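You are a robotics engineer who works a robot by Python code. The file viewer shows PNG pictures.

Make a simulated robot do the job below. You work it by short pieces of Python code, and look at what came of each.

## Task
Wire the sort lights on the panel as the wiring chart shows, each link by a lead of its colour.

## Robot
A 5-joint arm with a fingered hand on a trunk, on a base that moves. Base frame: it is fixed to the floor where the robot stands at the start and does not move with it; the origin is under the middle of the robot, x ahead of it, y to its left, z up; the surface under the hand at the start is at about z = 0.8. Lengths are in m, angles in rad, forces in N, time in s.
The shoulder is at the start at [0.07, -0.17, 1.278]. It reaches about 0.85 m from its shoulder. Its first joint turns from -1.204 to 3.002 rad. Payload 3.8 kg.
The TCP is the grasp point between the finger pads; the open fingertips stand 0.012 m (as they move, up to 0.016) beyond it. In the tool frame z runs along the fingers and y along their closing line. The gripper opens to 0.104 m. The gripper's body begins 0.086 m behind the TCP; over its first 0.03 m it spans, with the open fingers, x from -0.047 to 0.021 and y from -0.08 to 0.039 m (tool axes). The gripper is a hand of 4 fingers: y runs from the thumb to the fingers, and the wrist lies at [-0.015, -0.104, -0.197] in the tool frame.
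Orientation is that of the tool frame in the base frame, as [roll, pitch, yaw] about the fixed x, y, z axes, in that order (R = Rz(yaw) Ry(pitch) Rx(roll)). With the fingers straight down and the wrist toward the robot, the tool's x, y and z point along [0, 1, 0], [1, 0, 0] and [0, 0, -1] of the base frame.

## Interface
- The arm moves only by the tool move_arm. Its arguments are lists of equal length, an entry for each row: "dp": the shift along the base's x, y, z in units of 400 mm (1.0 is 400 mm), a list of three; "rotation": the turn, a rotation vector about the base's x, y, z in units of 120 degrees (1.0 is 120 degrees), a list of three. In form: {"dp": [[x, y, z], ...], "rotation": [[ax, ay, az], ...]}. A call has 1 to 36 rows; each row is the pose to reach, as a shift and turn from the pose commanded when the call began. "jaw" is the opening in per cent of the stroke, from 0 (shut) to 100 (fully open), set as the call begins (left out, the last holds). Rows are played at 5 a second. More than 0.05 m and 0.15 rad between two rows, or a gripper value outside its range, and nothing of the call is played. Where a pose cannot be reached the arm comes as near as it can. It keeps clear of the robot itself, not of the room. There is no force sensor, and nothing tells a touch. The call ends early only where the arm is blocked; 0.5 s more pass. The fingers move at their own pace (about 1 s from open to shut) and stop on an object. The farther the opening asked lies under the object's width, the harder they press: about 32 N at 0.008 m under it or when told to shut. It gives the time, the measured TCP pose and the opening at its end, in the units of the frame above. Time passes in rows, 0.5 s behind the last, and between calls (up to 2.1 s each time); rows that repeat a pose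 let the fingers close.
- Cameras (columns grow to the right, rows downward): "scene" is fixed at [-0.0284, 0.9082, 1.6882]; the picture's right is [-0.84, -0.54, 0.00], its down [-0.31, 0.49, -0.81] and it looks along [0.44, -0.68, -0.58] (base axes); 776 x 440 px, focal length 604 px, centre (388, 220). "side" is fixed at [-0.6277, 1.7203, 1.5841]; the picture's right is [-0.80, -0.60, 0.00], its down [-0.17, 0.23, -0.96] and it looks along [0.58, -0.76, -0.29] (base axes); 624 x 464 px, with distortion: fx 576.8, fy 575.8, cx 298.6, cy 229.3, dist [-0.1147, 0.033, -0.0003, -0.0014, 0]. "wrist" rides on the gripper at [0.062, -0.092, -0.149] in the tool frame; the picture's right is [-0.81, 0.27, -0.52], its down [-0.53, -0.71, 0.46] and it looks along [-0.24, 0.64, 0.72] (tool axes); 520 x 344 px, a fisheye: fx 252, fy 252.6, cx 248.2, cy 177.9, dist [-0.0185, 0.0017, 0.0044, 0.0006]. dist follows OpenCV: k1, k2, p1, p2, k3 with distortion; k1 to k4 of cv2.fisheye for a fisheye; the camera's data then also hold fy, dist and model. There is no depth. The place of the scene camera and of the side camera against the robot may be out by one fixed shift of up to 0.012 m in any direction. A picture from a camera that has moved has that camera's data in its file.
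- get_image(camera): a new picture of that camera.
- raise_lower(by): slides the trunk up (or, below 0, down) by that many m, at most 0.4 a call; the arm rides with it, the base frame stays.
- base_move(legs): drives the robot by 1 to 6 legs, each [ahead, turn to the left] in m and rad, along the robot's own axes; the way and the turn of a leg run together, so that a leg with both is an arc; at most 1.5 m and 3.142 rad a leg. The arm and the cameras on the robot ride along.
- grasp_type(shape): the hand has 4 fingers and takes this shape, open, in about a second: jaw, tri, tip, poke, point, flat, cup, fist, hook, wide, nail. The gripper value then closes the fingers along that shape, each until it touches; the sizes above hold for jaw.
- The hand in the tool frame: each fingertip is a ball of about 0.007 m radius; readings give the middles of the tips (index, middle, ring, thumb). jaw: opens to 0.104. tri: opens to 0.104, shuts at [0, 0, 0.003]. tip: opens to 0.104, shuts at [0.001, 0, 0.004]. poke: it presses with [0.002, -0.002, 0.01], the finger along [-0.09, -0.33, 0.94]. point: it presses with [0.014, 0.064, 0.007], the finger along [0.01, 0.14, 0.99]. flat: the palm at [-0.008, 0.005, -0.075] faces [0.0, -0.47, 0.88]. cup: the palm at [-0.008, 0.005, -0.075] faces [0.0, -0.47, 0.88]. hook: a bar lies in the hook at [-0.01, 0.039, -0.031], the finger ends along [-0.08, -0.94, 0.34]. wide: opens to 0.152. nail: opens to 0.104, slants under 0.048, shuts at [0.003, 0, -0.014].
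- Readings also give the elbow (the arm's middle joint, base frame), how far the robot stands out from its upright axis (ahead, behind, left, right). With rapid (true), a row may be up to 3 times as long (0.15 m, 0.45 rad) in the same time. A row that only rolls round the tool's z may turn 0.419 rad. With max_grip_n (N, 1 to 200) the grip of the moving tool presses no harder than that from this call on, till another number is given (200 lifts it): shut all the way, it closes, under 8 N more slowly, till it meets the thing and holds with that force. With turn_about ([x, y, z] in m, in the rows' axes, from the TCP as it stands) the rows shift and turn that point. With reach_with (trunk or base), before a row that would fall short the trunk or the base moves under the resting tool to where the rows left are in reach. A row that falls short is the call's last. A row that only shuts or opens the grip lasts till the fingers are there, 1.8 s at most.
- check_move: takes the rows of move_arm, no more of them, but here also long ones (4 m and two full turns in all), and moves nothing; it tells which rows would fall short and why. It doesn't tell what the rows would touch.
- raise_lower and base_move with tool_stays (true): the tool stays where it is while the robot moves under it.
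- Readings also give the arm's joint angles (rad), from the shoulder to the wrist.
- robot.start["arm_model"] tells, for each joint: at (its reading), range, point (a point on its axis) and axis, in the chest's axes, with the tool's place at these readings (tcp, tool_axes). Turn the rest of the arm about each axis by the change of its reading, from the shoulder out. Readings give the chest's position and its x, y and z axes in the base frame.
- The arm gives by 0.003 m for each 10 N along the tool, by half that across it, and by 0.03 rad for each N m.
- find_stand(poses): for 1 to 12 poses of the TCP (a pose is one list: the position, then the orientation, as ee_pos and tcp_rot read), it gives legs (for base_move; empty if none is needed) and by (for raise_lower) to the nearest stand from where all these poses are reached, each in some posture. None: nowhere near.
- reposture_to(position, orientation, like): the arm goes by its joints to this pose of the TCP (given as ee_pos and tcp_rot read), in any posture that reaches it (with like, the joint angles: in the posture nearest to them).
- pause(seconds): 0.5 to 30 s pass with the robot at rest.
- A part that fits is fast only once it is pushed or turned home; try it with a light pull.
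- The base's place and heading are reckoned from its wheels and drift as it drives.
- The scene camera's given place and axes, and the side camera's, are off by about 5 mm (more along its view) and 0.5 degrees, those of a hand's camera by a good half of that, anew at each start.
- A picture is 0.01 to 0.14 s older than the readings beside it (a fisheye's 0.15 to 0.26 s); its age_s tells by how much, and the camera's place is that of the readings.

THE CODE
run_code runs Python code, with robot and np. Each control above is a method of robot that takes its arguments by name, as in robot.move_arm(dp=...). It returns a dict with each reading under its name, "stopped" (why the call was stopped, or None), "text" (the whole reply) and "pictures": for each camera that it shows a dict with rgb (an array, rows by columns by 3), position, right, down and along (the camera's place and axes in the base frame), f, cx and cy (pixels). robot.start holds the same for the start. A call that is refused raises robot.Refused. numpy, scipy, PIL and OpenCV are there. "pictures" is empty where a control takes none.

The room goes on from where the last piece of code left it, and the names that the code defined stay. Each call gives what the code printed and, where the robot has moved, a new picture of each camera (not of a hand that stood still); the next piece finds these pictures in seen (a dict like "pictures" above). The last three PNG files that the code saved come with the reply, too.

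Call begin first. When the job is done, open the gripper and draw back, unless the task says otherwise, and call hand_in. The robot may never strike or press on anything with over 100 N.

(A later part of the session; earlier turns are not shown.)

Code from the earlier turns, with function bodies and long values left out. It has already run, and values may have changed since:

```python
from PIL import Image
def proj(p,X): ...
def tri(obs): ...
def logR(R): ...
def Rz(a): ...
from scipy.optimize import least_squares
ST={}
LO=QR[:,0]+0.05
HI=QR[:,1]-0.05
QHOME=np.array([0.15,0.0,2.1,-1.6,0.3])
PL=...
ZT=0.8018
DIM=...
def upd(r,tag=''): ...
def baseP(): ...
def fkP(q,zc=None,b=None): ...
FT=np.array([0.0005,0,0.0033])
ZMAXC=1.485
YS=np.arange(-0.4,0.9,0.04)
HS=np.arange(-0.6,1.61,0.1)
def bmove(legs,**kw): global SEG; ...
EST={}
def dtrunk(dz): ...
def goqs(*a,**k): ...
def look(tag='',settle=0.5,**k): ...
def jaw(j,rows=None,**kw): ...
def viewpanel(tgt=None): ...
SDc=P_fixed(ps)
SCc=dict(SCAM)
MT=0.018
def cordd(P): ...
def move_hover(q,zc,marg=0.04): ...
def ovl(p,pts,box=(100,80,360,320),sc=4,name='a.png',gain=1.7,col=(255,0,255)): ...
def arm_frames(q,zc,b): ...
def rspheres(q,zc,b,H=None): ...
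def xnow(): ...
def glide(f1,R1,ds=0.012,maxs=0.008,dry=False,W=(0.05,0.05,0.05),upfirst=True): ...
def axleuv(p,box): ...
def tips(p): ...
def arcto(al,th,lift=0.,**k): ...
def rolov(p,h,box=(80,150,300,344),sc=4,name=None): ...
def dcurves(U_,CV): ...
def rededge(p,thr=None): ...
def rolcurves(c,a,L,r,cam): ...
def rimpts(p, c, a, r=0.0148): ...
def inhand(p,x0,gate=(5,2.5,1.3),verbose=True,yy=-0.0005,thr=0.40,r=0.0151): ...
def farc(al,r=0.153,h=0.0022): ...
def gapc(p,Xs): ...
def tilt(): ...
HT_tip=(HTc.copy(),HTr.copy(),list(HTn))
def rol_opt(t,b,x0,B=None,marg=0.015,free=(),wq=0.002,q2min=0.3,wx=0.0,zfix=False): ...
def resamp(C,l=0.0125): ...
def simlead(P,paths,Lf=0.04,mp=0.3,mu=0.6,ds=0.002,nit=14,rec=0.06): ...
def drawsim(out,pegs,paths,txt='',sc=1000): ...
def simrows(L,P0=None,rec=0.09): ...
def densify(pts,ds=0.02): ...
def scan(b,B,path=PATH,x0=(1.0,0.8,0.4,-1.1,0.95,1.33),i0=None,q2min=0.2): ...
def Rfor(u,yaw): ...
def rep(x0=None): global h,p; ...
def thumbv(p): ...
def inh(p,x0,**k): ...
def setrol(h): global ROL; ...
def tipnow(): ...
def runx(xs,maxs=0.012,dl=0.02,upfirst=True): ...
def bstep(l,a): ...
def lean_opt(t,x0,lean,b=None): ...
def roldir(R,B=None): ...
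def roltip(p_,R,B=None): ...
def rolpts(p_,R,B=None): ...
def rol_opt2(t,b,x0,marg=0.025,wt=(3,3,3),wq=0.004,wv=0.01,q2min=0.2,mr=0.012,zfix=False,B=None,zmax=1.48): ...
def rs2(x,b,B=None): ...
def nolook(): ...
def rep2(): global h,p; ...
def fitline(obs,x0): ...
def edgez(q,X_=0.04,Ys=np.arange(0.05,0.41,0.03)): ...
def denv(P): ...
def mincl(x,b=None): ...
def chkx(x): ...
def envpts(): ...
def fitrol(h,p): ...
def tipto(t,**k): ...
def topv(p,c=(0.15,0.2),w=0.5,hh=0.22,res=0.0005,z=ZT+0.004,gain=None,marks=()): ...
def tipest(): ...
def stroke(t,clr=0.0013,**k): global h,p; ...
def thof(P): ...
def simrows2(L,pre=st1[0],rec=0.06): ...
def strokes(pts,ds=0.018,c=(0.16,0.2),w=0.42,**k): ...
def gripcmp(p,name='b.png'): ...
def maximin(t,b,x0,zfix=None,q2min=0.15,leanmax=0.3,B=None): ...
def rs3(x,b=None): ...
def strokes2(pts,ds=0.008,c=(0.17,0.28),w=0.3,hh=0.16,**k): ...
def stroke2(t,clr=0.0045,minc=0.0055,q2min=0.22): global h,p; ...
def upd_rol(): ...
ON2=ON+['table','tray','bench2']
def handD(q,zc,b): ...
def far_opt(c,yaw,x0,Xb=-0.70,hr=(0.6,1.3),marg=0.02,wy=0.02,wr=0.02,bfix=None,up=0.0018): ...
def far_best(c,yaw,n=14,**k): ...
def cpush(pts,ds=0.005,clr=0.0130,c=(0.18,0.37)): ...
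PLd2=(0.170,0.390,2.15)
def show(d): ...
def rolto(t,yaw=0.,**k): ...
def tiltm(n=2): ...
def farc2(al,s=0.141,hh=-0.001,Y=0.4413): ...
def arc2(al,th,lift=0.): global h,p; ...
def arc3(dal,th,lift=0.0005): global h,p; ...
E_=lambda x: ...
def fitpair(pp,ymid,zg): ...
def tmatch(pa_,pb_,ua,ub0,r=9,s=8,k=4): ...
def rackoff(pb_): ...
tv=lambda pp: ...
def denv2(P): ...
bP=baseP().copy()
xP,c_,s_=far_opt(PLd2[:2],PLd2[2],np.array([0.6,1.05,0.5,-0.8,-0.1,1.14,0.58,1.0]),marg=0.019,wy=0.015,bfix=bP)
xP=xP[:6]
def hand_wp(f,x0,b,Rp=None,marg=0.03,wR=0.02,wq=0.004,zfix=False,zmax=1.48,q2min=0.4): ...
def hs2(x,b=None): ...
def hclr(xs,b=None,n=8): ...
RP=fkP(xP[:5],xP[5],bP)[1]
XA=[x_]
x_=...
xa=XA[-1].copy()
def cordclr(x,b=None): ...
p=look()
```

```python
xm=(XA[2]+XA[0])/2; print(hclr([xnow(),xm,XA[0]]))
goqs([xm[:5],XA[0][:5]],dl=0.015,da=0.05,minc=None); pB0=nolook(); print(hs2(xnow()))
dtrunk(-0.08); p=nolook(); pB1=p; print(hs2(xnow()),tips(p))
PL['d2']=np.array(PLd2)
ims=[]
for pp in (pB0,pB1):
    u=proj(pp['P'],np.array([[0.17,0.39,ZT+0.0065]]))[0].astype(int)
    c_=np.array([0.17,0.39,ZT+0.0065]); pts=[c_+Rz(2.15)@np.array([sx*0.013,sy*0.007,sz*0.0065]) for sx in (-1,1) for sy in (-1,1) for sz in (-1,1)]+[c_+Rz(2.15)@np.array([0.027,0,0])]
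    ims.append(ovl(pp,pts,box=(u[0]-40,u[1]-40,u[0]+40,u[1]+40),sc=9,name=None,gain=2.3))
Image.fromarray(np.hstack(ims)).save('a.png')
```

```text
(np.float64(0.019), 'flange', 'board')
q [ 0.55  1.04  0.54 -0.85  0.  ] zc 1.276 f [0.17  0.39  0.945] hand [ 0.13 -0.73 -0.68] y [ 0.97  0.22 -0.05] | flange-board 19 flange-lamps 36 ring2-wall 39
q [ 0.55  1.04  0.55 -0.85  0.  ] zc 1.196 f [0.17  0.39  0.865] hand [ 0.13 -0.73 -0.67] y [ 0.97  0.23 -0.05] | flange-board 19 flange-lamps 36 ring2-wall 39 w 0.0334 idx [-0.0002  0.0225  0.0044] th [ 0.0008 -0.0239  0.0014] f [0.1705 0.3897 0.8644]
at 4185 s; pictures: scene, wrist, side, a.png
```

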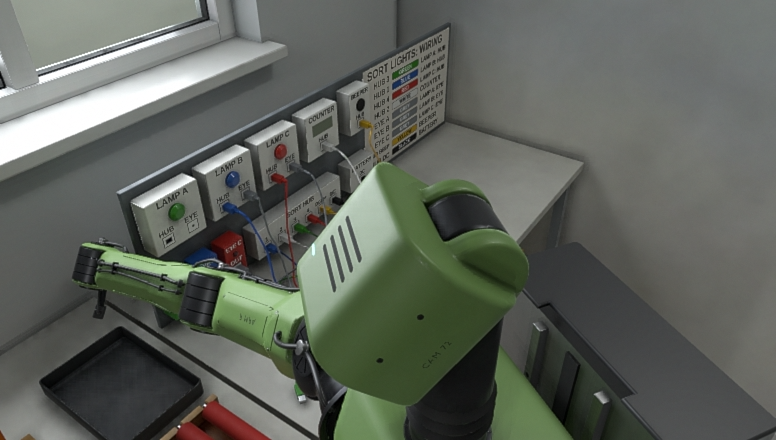

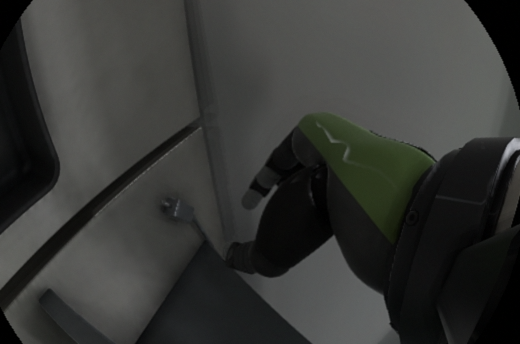

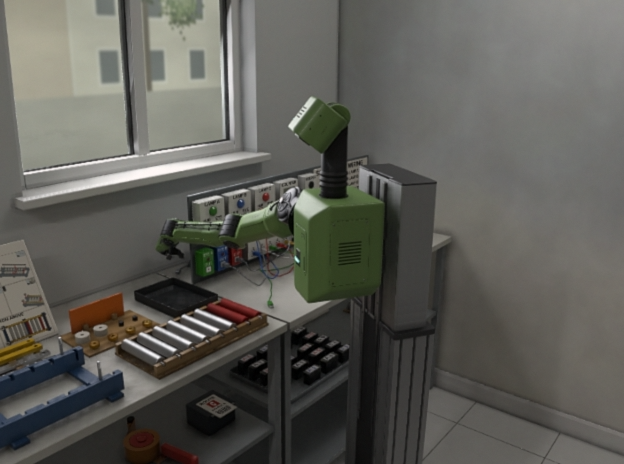

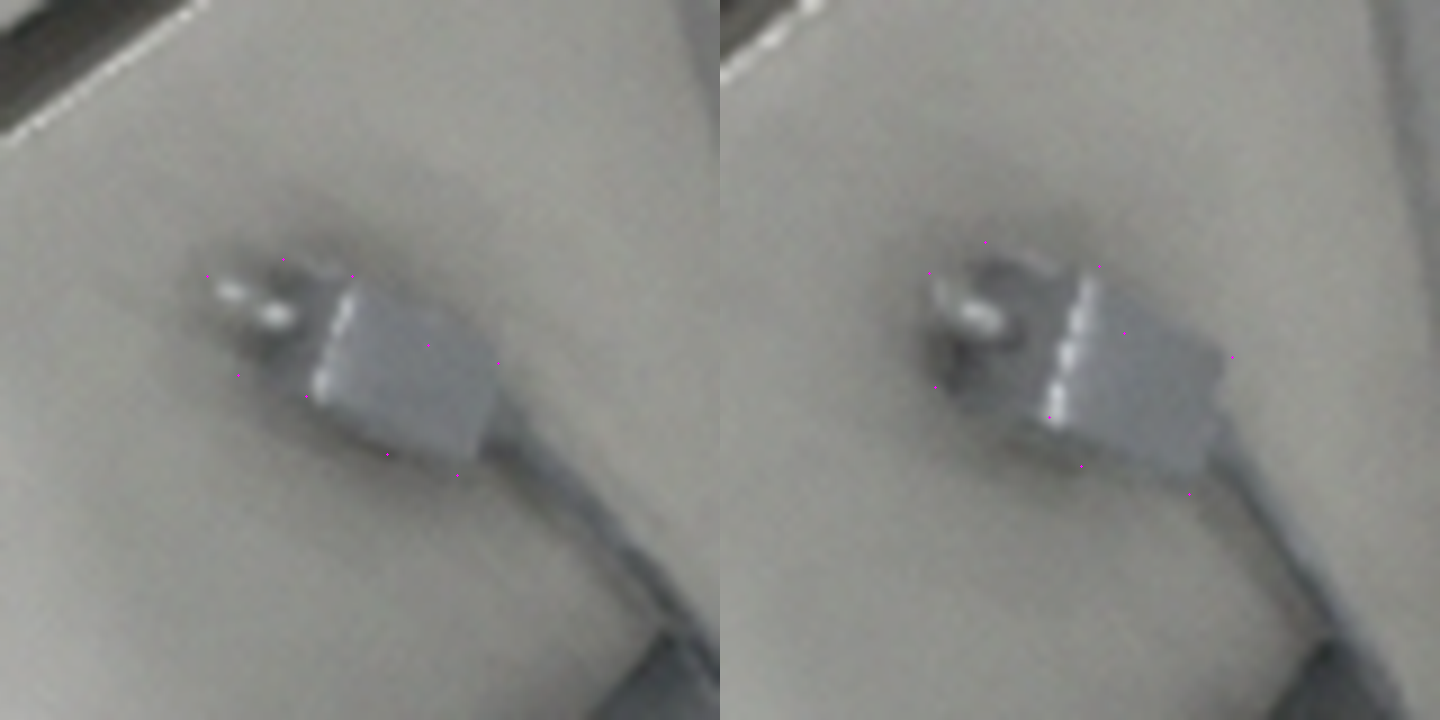

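```python
xq,c_,s_=far_opt(PLd2[:2],PLd2[2],np.r_[xP,0.58,1.0],marg=0.017,wy=0.015,wr=0.2,bfix=baseP(),up=0.002); print(s_); xq=xq[:6]
Rq=fkP(xq[:5],xq[5],baseP())[1]; fq=np.array([0.1703,0.3895,ZT+0.0086])
glide(fq+[0,0,0.03],Rq,ds=0.03,maxs=0.012); p=nolook(); print(hs2(xnow()),tips(p)); T0=tiltm()
dtrunk(-0.015); p=nolook(); print(tips(p)); pB2=p
glide(fq+[0,0,0.004],Rq,ds=0.03,maxs=0.012); p=nolook(); print(hs2(xnow()),tips(p),T0,tiltm())
def tipsW(p): return (p['tp']+np.array(ST['r']['fingertips'])[[0,3]]@p['tR'].T)
print(tipsW(p).round(4))
c_=np.array([0.17,0.39,ZT+0.0065]); pts=[c_+Rz(2.15)@np.array([sx*0.013,sy*0.007,sz*0.0065]) for sx in (-1,1) for sy in (-1,1) for sz in (-1,1)]+[c_+Rz(2.15)@np.array([0.027,0,0])]
Image.fromarray(np.hstack([ovl(pp,pts,box=(185,175,285,285),sc=7,name=None,gain=2.5) for pp in (pB2,p)])).save('a.png')
```

```text
q [ 0.49  1.05  0.59 -0.86  0.1 ] zc 1.14 b [-0.72  0.56  1.01] err 0.1 skew -0.37 roll -0.00 hand [ 0.14 -0.71 -0.69] y [0.98 0.2 ] | flange-board 16 cam-tray 17 pip-table 20
q [ 0.5   1.04  0.58 -0.85  0.09] zc 1.175 f [0.17  0.39  0.841] hand [ 0.15 -0.71 -0.69] y [ 0.98  0.21 -0.01] | flange-board 16 flange-lamps 34 ring2-wall 41 w 0.0334 idx [-0.0002  0.0225  0.0044] th [ 0.0008 -0.0239  0.0014] f [0.1701 0.3899 0.8404]
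w 0.0334 idx [-0.0002  0.0225  0.0044] th [ 0.0008 -0.0239  0.0014] f [0.17   0.39   0.8254]
q [ 0.49  1.05  0.59 -0.86  0.1 ] zc 1.147 f [0.17  0.39  0.814] hand [ 0.15 -0.71 -0.69] y [0.98 0.2  0.  ] | flange-board 16 cam-tray 20 pip-table 24 w 0.0334 idx [-0.0002  0.0225  0.0044] th [ 0.0008 -0.0239  0.0014] f [0.1701 0.3898 0.8142] [ 0.0485 -0.3125] [ 0.0485 -0.3125]
[[0.1924 0.393  0.8139]
 [0.1464 0.3865 0.8153]]
at 4195 s; pictures: scene, wrist, side, a.png
```

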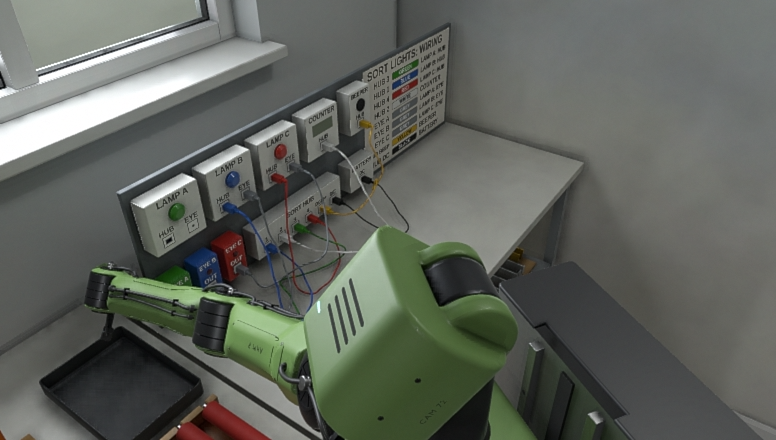

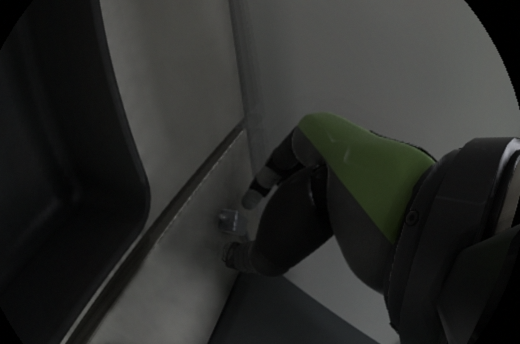

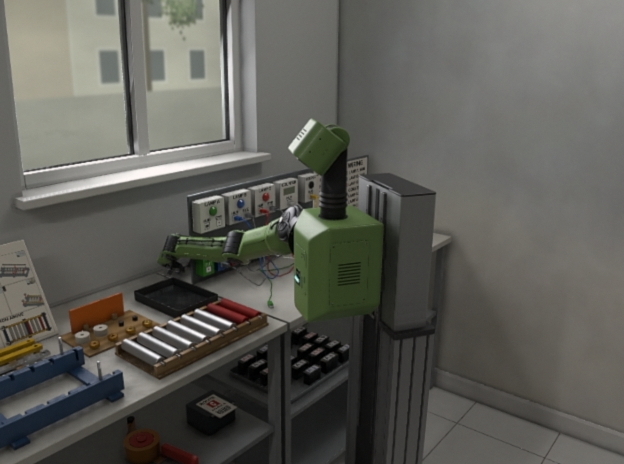

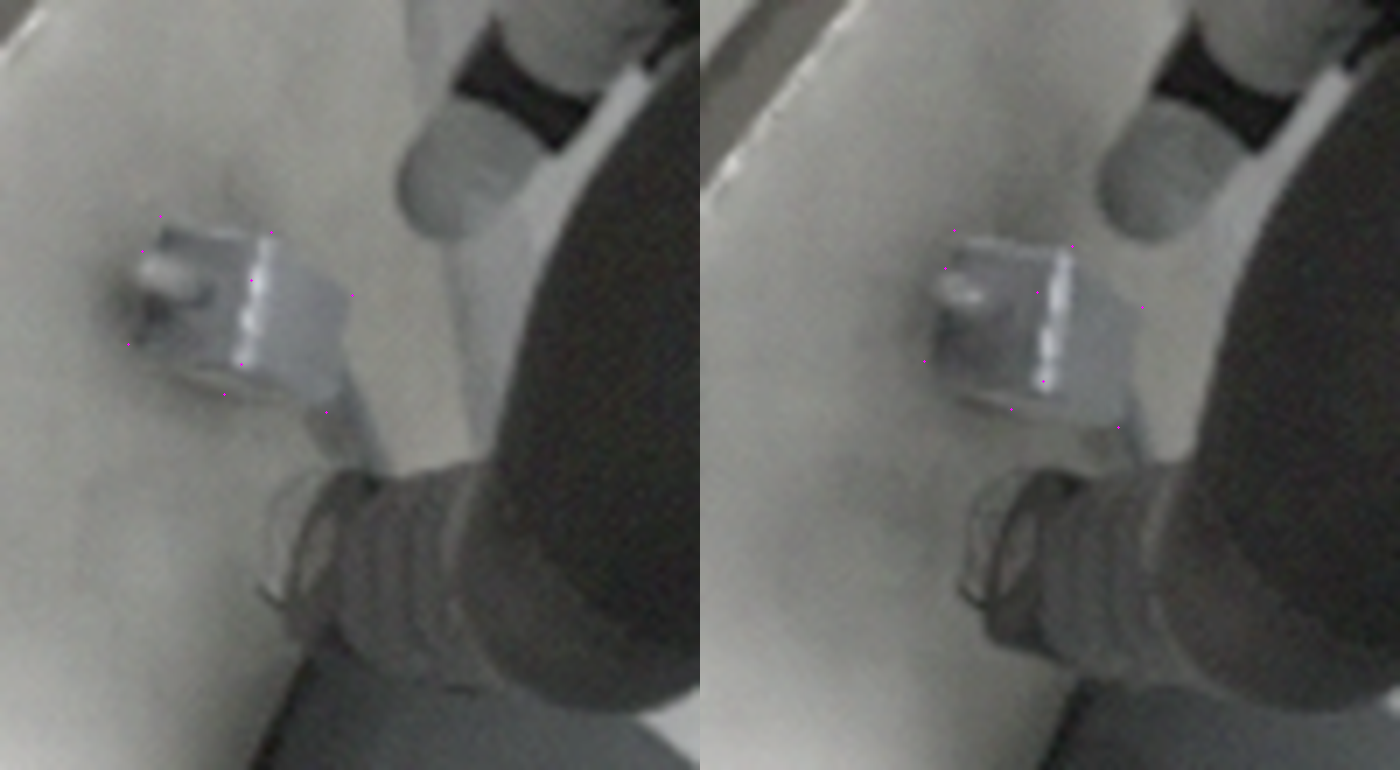

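```python
dtrunk(-0.003); print(tiltm()); dtrunk(-0.0012); print(tiltm())
jaw(0,rows=7,max_grip_n=12); p1=nolook(); print(tips(p1),tipsW(p1).round(4),tiltm())
jaw(0,rows=2,max_grip_n=17); dtrunk(0.012); p=nolook(); print(tips(p))
Image.fromarray(np.hstack([ovl(pp,[],box=(185,175,285,285),sc=7,name=None,gain=2.5) for pp in (p1,p)])).save('a.png')
```

```text
[ 0.027  -0.3798]
[ 0.1172 -0.4458]
w 0.0138 idx [0.0017 0.0102 0.0042] th [ 0.0016 -0.0142  0.0024] f [0.1702 0.3896 0.8101] [[0.1802 0.3918 0.8086]
 [0.156  0.3881 0.8099]] [ 0.0027 -0.2236]
w 0.0121 idx [0.0031 0.0111 0.0037] th [ 0.0015 -0.0128  0.0023] f [0.1703 0.3898 0.8219]
at 4203 s; pictures: scene, wrist, side, a.png
```

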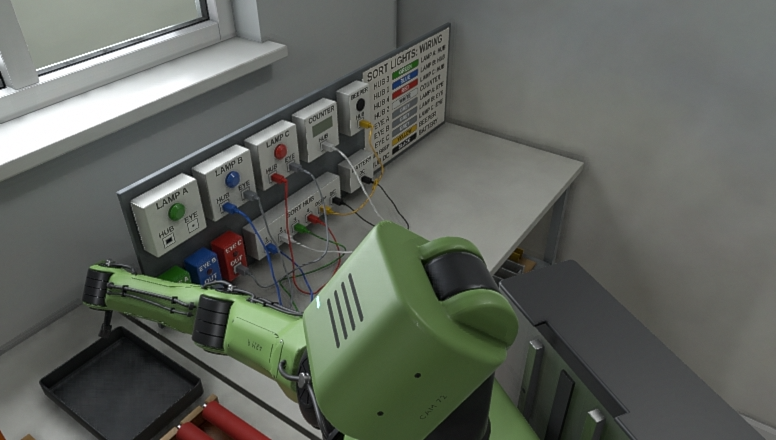

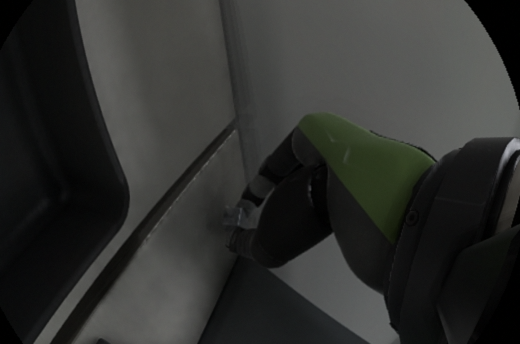

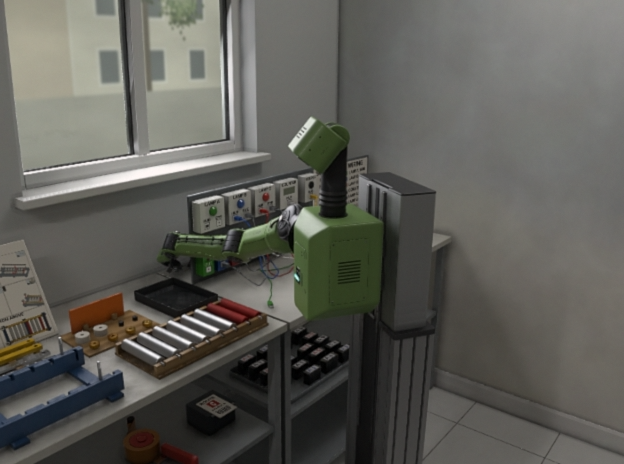

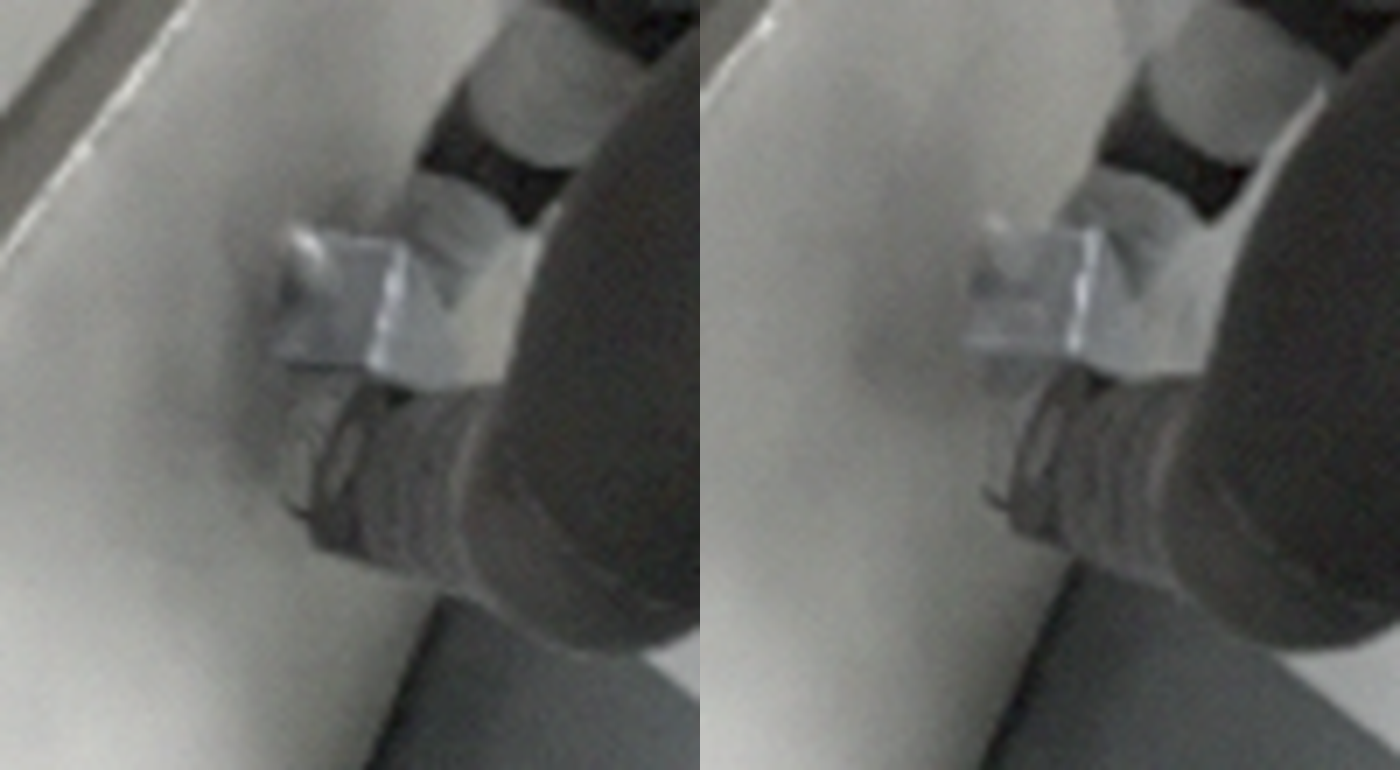

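```python
dtrunk(0.10); p=nolook(); print(tips(p)); ims=[p['rgb']]
x_=xnow(); b=baseP(); XE=[]
for f_ in [(0.155,0.42,0.935),(0.14,0.445,0.96)]:
    x_=hand_wp(np.array(f_),x_,b,Rq,marg=0.035,wR=0.02,zfix=True); XE.append(x_); print(hs2(x_))
xa=XE[-1].copy(); xa[5]=1.45; print(hclr([xnow()]+XE),hs2(xa),hclr([XE[-1],xa],n=20))
if hclr([xnow()]+XE)[0]>0.012:
    goqs([x_[:5] for x_ in XE],dl=0.012,da=0.05,minc=None); p=nolook(); print(tips(p)); ims.append(p['rgb'])
Image.fromarray(np.clip(np.hstack(ims)*2.,0,255).astype(np.uint8)).resize((520*len(ims)*3//2,516),Image.LANCZOS).save('a.png')
```

```text
w 0.0127 idx [0.0018 0.0114 0.0037] th [ 0.0019 -0.0136  0.0015] f [0.1705 0.3899 0.9218]
q [ 0.5   1.04  0.73 -1.06  0.1 ] zc 1.251 f [0.155 0.42  0.935] hand [ 0.08 -0.72 -0.69] y [ 0.99  0.16 -0.05] | thumb-board 35 thumb-lamps 51 ring2-wall 52
q [ 0.4   1.05  0.96 -1.23  0.16] zc 1.251 f [0.14  0.445 0.96 ] hand [ 0.11 -0.74 -0.66] y [ 0.99  0.16 -0.02] | thumb-board 37 thumb-lamps 54 ring2-wall 69
(np.float64(0.017), 'flange', 'board') q [ 0.4   1.05  0.96 -1.23  0.16] zc 1.450 f [0.14  0.445 1.159] hand [ 0.11 -0.74 -0.66] y [ 0.99  0.16 -0.02] | pip-sill 9 thumb2-board 65 ring2-wall 69 (np.float64(0.008), 'ring2', 'sill')
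w 0.0120 idx [0.0018 0.0114 0.0037] th [ 0.0016 -0.0135  0.0016] f [0.1393 0.4448 0.961 ]
at 4208 s; pictures: scene, wrist, side, a.png
```

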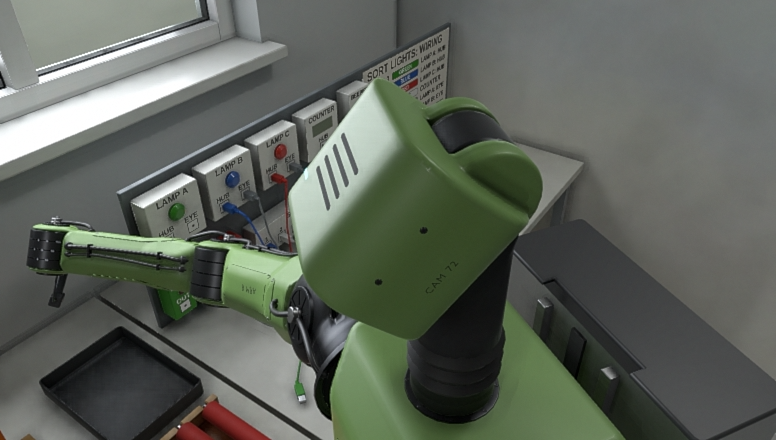

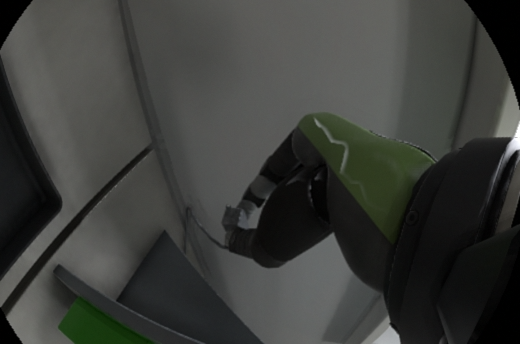

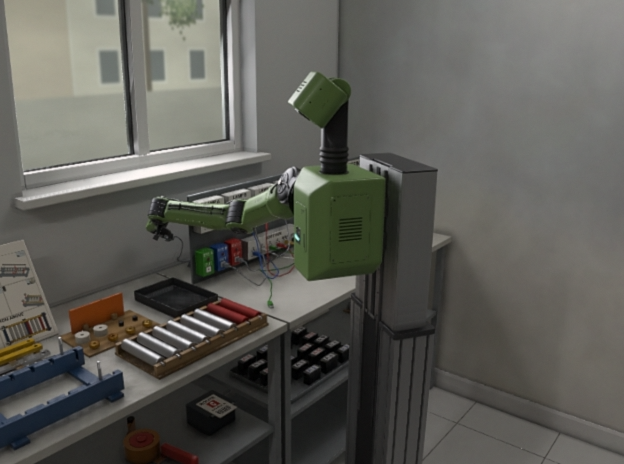

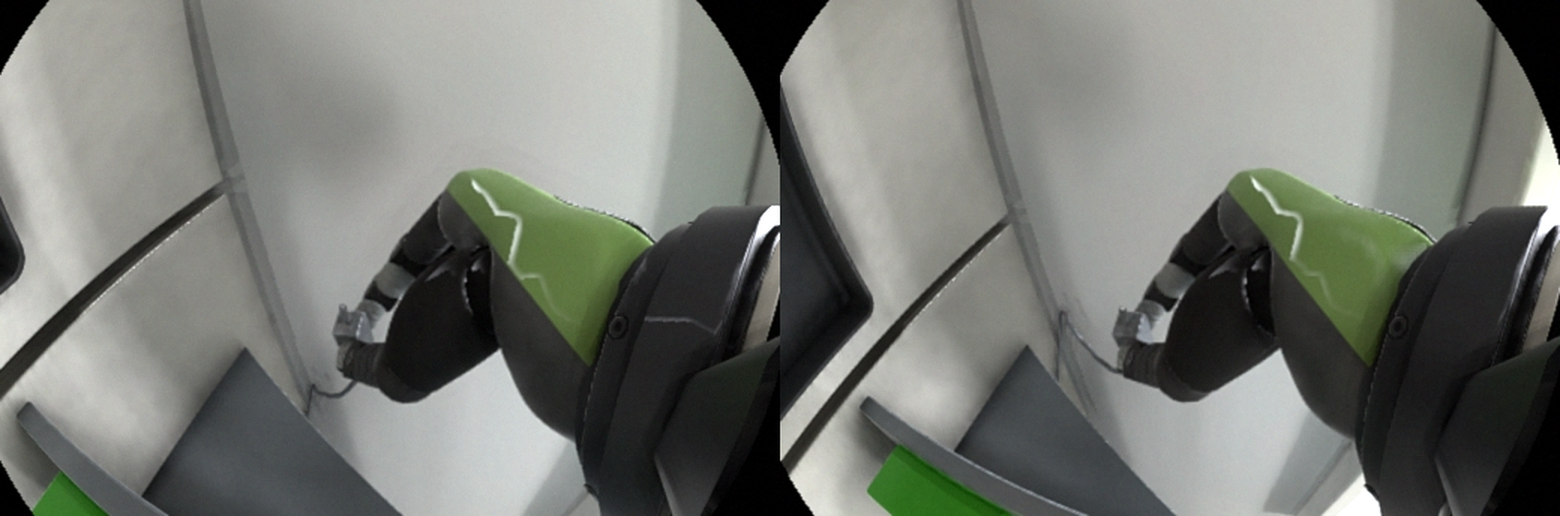

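```python
x_=hand_wp(np.array([0.115,0.475,0.99]),xnow(),b,Rq,marg=0.045,wR=0.02,zfix=True); xa=x_.copy(); xa[5]=1.48; print(hs2(x_),hclr([xnow(),x_,xa],n=20))
goqs([x_[:5]],dl=0.012,da=0.05,minc=None); ims=[]
for dz in (0.07,0.07):
    dtrunk(dz); p=nolook(); print(tips(p),tiltm()); ims.append(p['rgb'])
Image.fromarray(np.clip(np.hstack(ims)*1.8,0,255).astype(np.uint8)).resize((520*len(ims)*3//2,516),Image.LANCZOS).save('a.png')
```

```text
q [ 0.35  1.07  1.17 -1.42  0.2 ] zc 1.253 f [0.115 0.475 0.99 ] hand [ 0.11 -0.75 -0.65] y [ 0.99  0.15 -0.01] | thumbtip-board 49 thumb2-lamps 67 knuckle-sill 89 (np.float64(0.034), 'pip', 'sill')
w 0.0122 idx [0.0018 0.0114 0.0037] th [ 0.0027 -0.0144  0.0022] f [0.1153 0.4747 1.0586] [ 0.0943 -0.4014]
w 0.0122 idx [0.0018 0.0114 0.0037] th [ 0.0027 -0.0144  0.0022] f [0.1156 0.4749 1.128 ] [ 0.1172 -0.4458]
at 4214 s; pictures: scene, wrist, side, a.png
```

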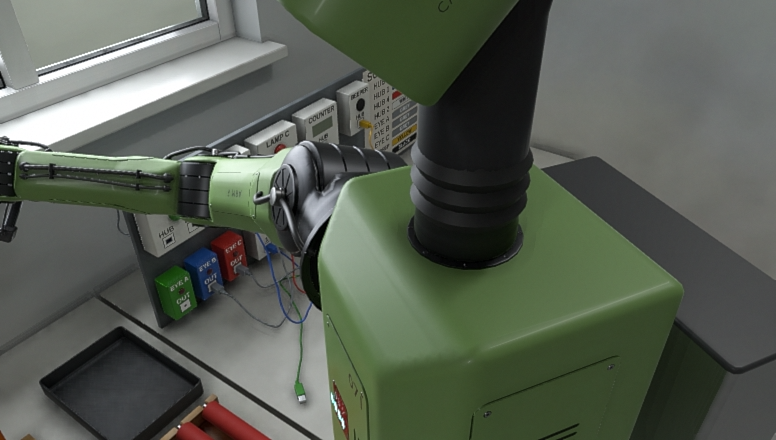

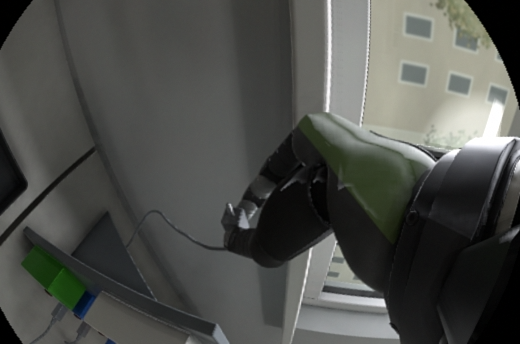

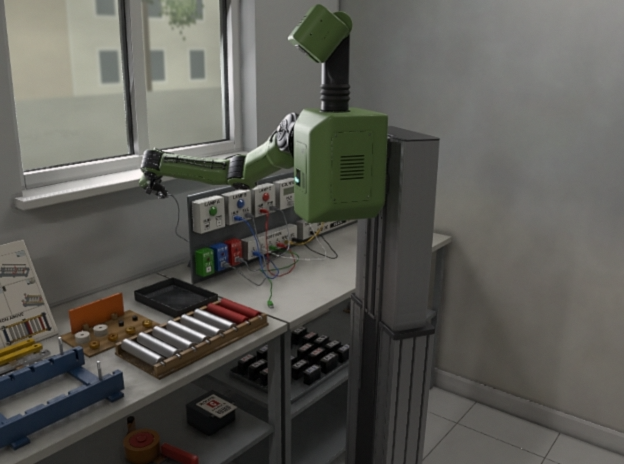

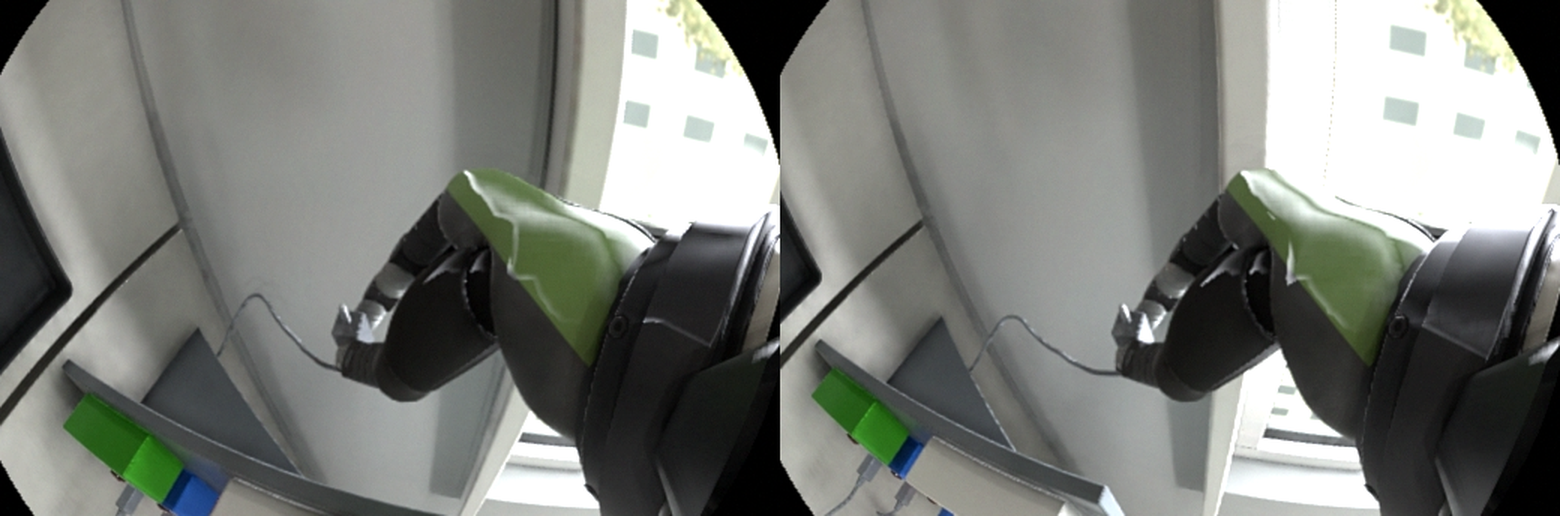

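```python
ims=[]; dtrunk(1.475-ST['cp'][2]); p=nolook(); print(tips(p),tiltm()); ims.append(p['rgb'])
x_=hand_wp(np.array([0.125,0.455,1.28]),xnow(),b,Rq,marg=0.04,wR=0.01,zfix=True); print(hs2(x_),hclr([xnow(),x_],n=20))
if hclr([xnow(),x_],n=20)[0]>0.025:
    goqs([x_[:5]],dl=0.012,da=0.05,minc=None); p=nolook(); print(tips(p),tiltm()); ims.append(p['rgb'])
Image.fromarray(np.clip(np.hstack(ims)*1.8,0,255).astype(np.uint8)).resize((520*len(ims)*3//2,516),Image.LANCZOS).save('a.png')
```

```text
w 0.0121 idx [0.0018 0.0114 0.0037] th [ 0.0022 -0.0132  0.0015] f [0.1159 0.4749 1.2133] [ 0.0943 -0.4014]
q [ 0.44  1.14  1.18 -1.48  0.12] zc 1.476 f [0.125 0.455 1.28 ] hand [ 0.1  -0.78 -0.62] y [0.99 0.12 0.01] | pip-wall 84 thumbtip-table 100 ftip-sill 101 (np.float64(0.055), 'dip', 'sill')
w 0.0121 idx [0.0018 0.0114 0.0037] th [ 0.0022 -0.0132  0.0015] f [0.1264 0.4554 1.2791] [ 0.0485 -0.3125]
at 4221 s; pictures: scene, wrist, side, a.png
```

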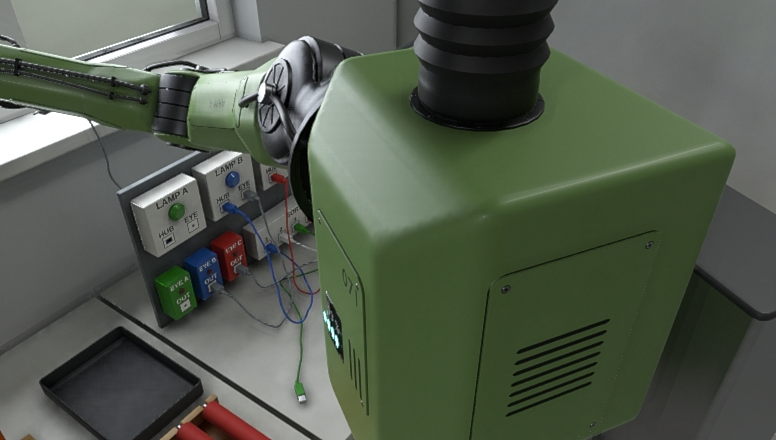

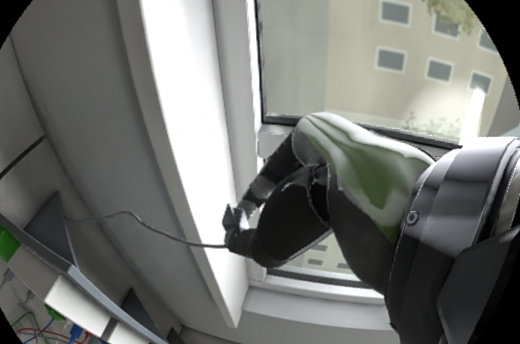

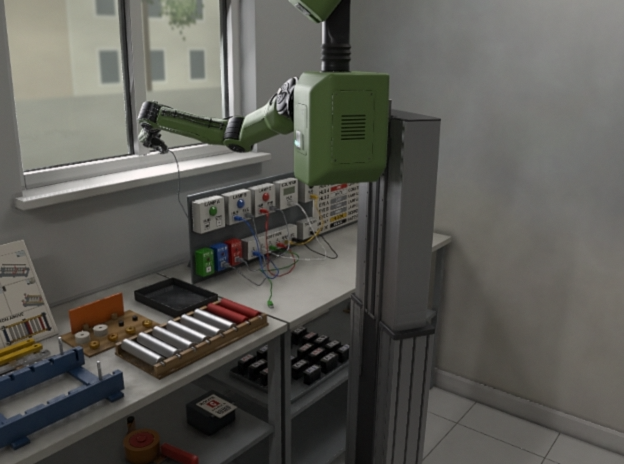

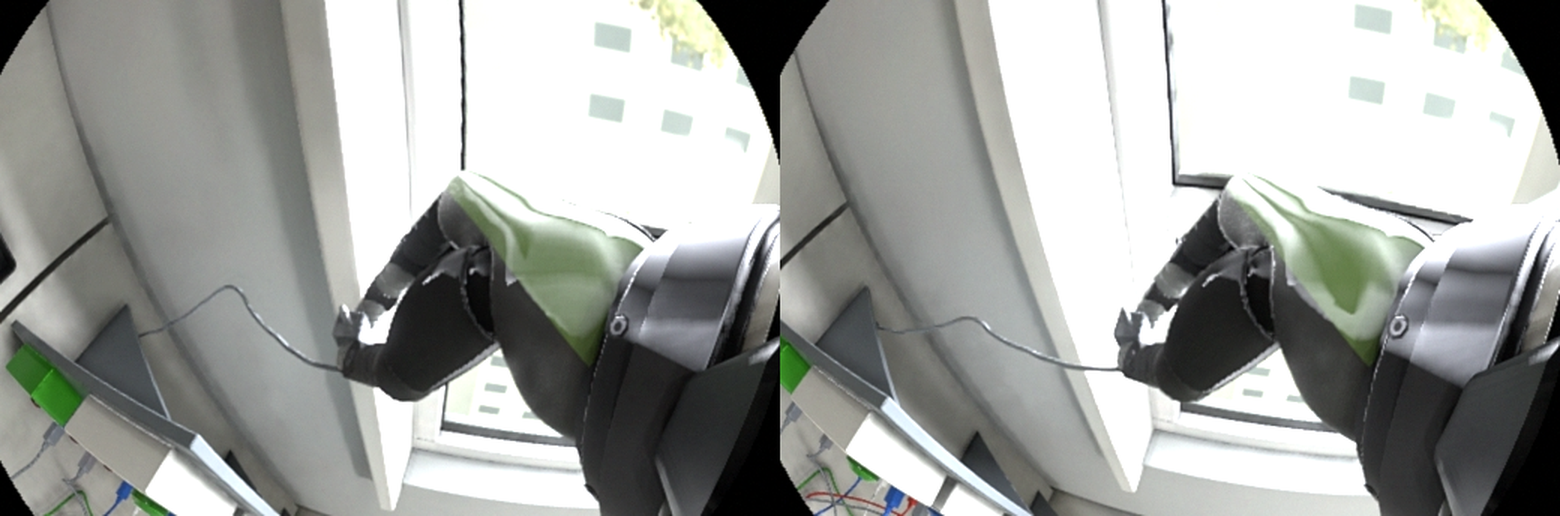

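```python
ims=[]
for f_ in [(0.135,0.44,1.33),(0.14,0.43,1.38)]:
    x_=hand_wp(np.array(f_),xnow(),b,Rq,marg=0.04,wR=0.01,zfix=True); print(hs2(x_),hclr([xnow(),x_],n=20))
    goqs([x_[:5]],dl=0.01,da=0.04,minc=None); p=nolook(); print(tips(p),tiltm()); ims.append(ovl(p,[],box=(0,140,280,344),sc=3,name=None,gain=2.2))
    if ST['r']['grip_width']<0.008: break
Image.fromarray(np.hstack(ims)).save('a.png')
```

```text
q [ 0.56  1.18  1.13 -1.49  0.  ] zc 1.476 f [0.135 0.44  1.33 ] hand [ 0.1  -0.78 -0.62] y [0.99 0.11 0.01] | pip-wall 73 thumbtip-table 100 ftip-sill 145 (np.float64(0.073), 'pip', 'wall')
w 0.0122 idx [0.0018 0.0114 0.0037] th [ 0.0031 -0.0142  0.0019] f [0.1353 0.4403 1.3287] [ 0.0041 -0.3354]
q [ 0.71  1.21  1.11 -1.51 -0.13] zc 1.476 f [0.14 0.43 1.38] hand [ 0.11 -0.76 -0.64] y [0.99 0.13 0.02] | pip-wall 69 thumbtip-table 100 ftip-sill 193 (np.float64(0.069), 'pip', 'wall')
w 0.0122 idx [0.0018 0.0114 0.0037] th [ 0.0021 -0.014   0.0027] f [0.1402 0.4307 1.3804] [ 0.0485 -0.3125]
at 4228 s; pictures: scene, wrist, side, a.png
```

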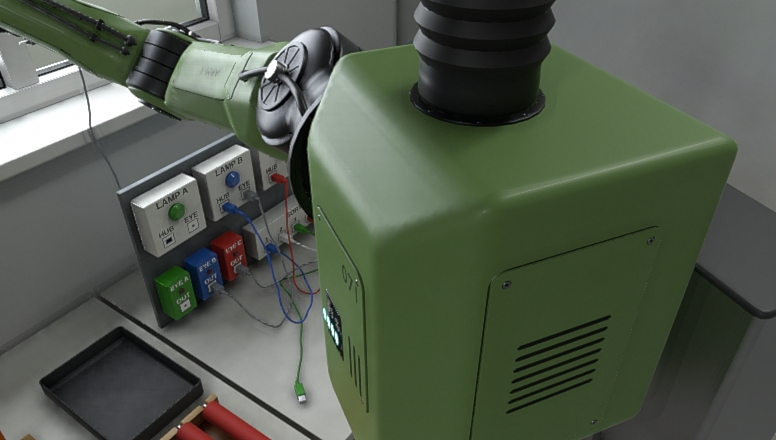

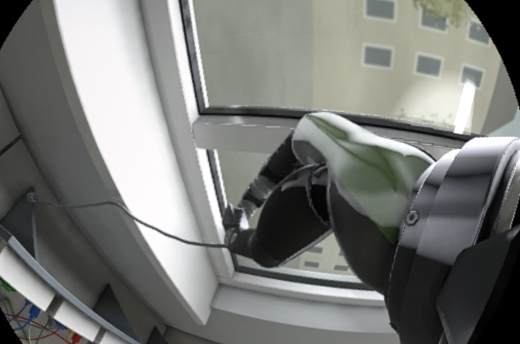

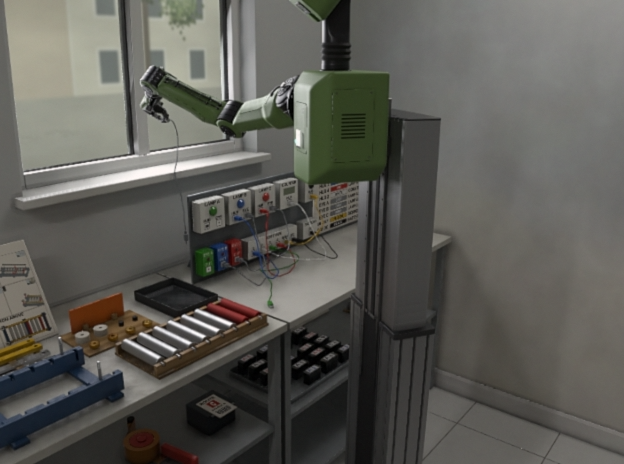

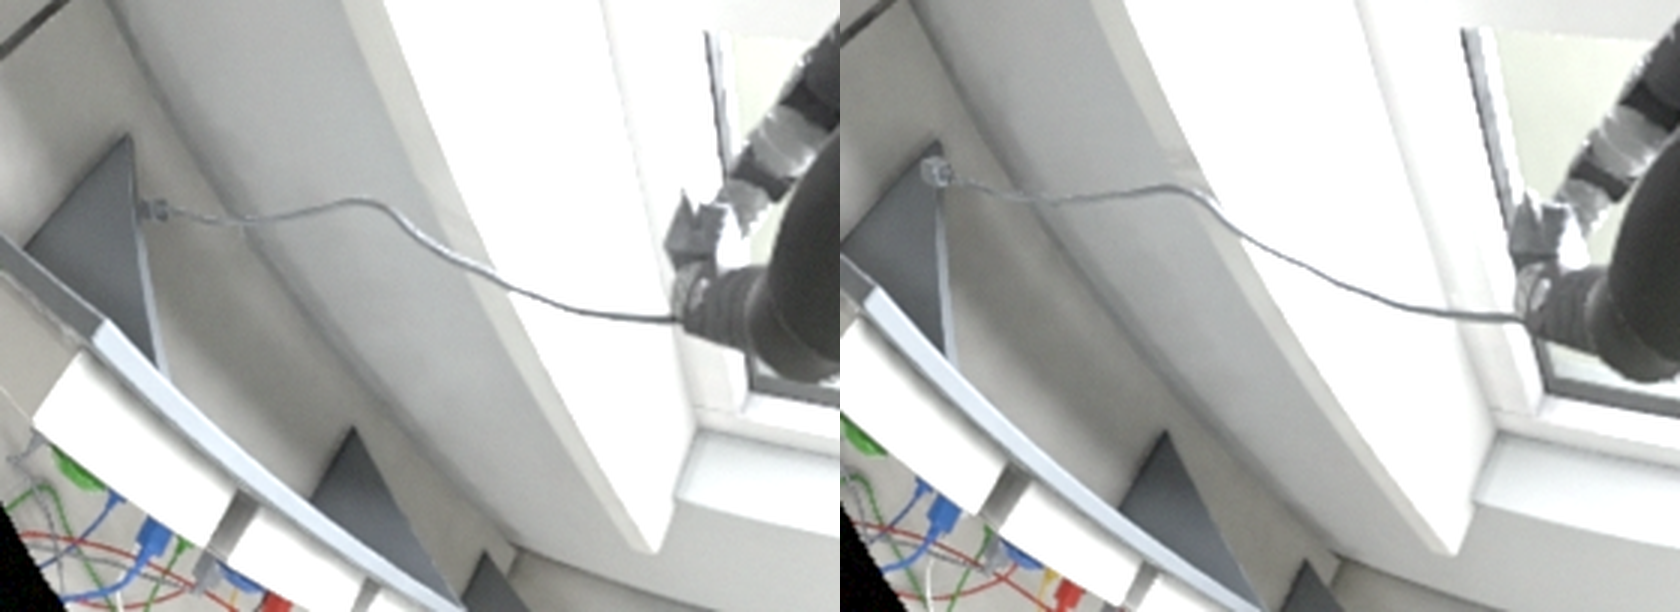

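```python
x_=xnow(); XE=[]
for f_ in [(0.125,0.50,1.39),(0.08,0.56,1.40),(0.0,0.57,1.40),(-0.10,0.55,1.40),(-0.20,0.50,1.40)]:
    x_=hand_wp(np.array(f_),x_,b,Rq,marg=0.04,wR=0.006,zfix=True); XE.append(x_); print(hs2(x_))
goqs([x_[:5] for x_ in XE[:2]],dl=0.008,da=0.04,minc=None); upd(robot.pause(seconds=1.5),'pause'); p=nolook(); print(tips(p))
Image.fromarray(np.clip(p['rgb']*1.5,0,255).astype(np.uint8)).resize((1040,688),Image.LANCZOS).save('a.png')
```

```text
q [ 0.77  1.12  1.25 -1.61 -0.14] zc 1.478 f [0.125 0.5   1.39 ] hand [ 0.18 -0.7  -0.69] y [0.98 0.22 0.03] | pip-wall 88 thumbtip-table 100 ftip-sill 206
q [ 0.8   1.05  1.44 -1.81 -0.15] zc 1.478 f [0.08 0.56 1.4 ] hand [ 0.19 -0.65 -0.73] y [0.96 0.27 0.01] | thumbtip-table 100 ring2-wall 132 ftip-sill 229
q [ 0.38  1.19  1.97 -1.96  0.01] zc 1.478 f [0.001 0.57  1.4  ] hand [ 0.4  -0.77 -0.5 ] y [0.91 0.4  0.11] | thumbtip-table 100 dip-wall 223 ftip-sill 272
q [-0.12  1.4   2.37 -1.96 -0.58] zc 1.478 f [-0.073  0.584  1.387] hand [ 0.76 -0.62  0.18] y [ 0.59  0.57 -0.57] | thumbtip-table 100 ftip-board 306 ftip-wall 306
q [-0.29  1.4   2.46 -1.96 -0.56] zc 1.478 f [-0.103  0.582  1.339] hand [ 0.83 -0.53  0.16] y [ 0.48  0.54 -0.69] | thumbtip-table 100 ftip-board 280 ftip-lamps 281
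w 0.0121 idx [0.0018 0.0114 0.0037] th [ 0.0021 -0.014   0.0027] f [0.0783 0.5603 1.3997]
at 4235 s; pictures: scene, wrist, side, a.png
```

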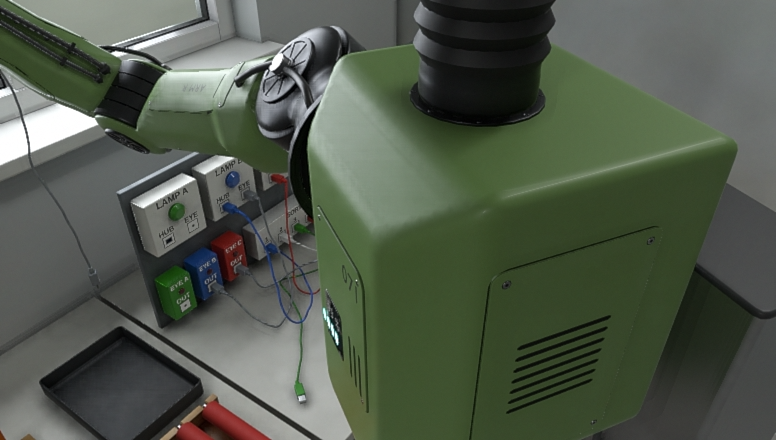

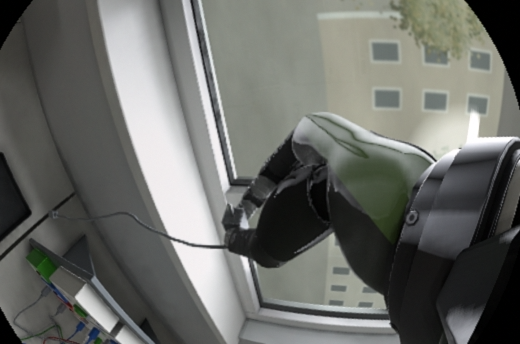

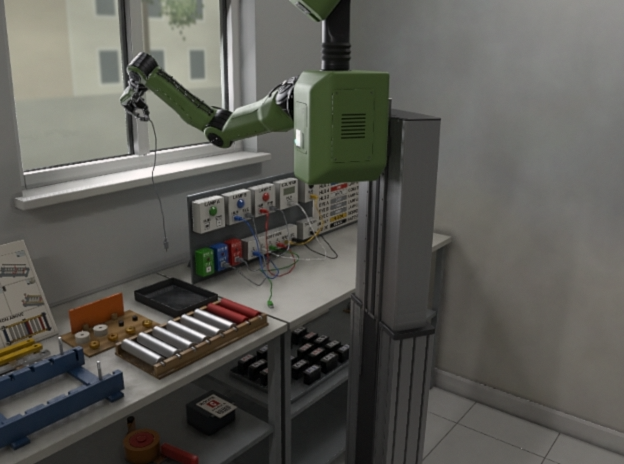

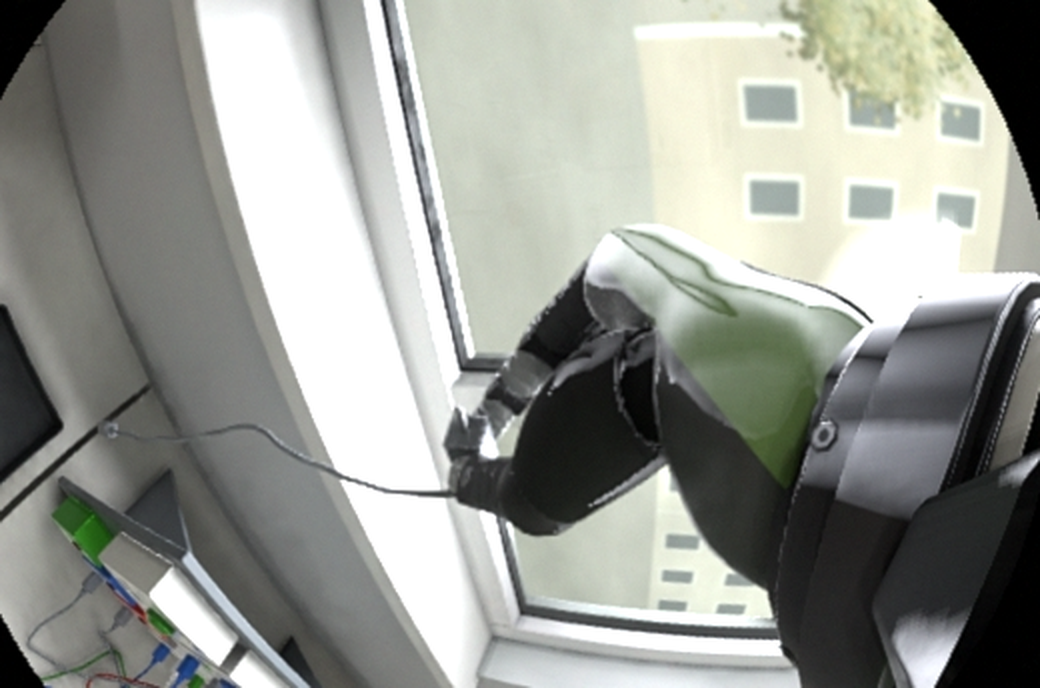

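```python
X_,e_=tri([(SCc,(93,276)),(SDc,(166,244))]); print('d1',X_,e_)
print(DIM['j'],HS,YS,ZMAXC,MT)
```

```text
d1 [0.0942 0.4922 0.9596] [array([1. , 0.3]), array([-0.5, -0.2])]
{'L': 0.026, 'W': 0.014, 'H': 0.013, 'tl': 0.014, 'tw': 0.0035} [-0.6 -0.5 -0.4 -0.3 -0.2 -0.1 -0.   0.1  0.2  0.3  0.4  0.5  0.6  0.7  0.8  0.9  1.   1.1  1.2  1.3  1.4  1.5  1.6] [-0.4  -0.36 -0.32 -0.28 -0.24 -0.2  -0.16 -0.12 -0.08 -0.04 -0.    0.04  0.08  0.12  0.16  0.2   0.24  0.28  0.32  0.36  0.4   0.44  0.48  0.52  0.56  0.6
  0.64  0.68  0.72  0.76  0.8   0.84  0.88] 1.485 0.018
at 4235 s; pictures: none, as the robot has not moved
```

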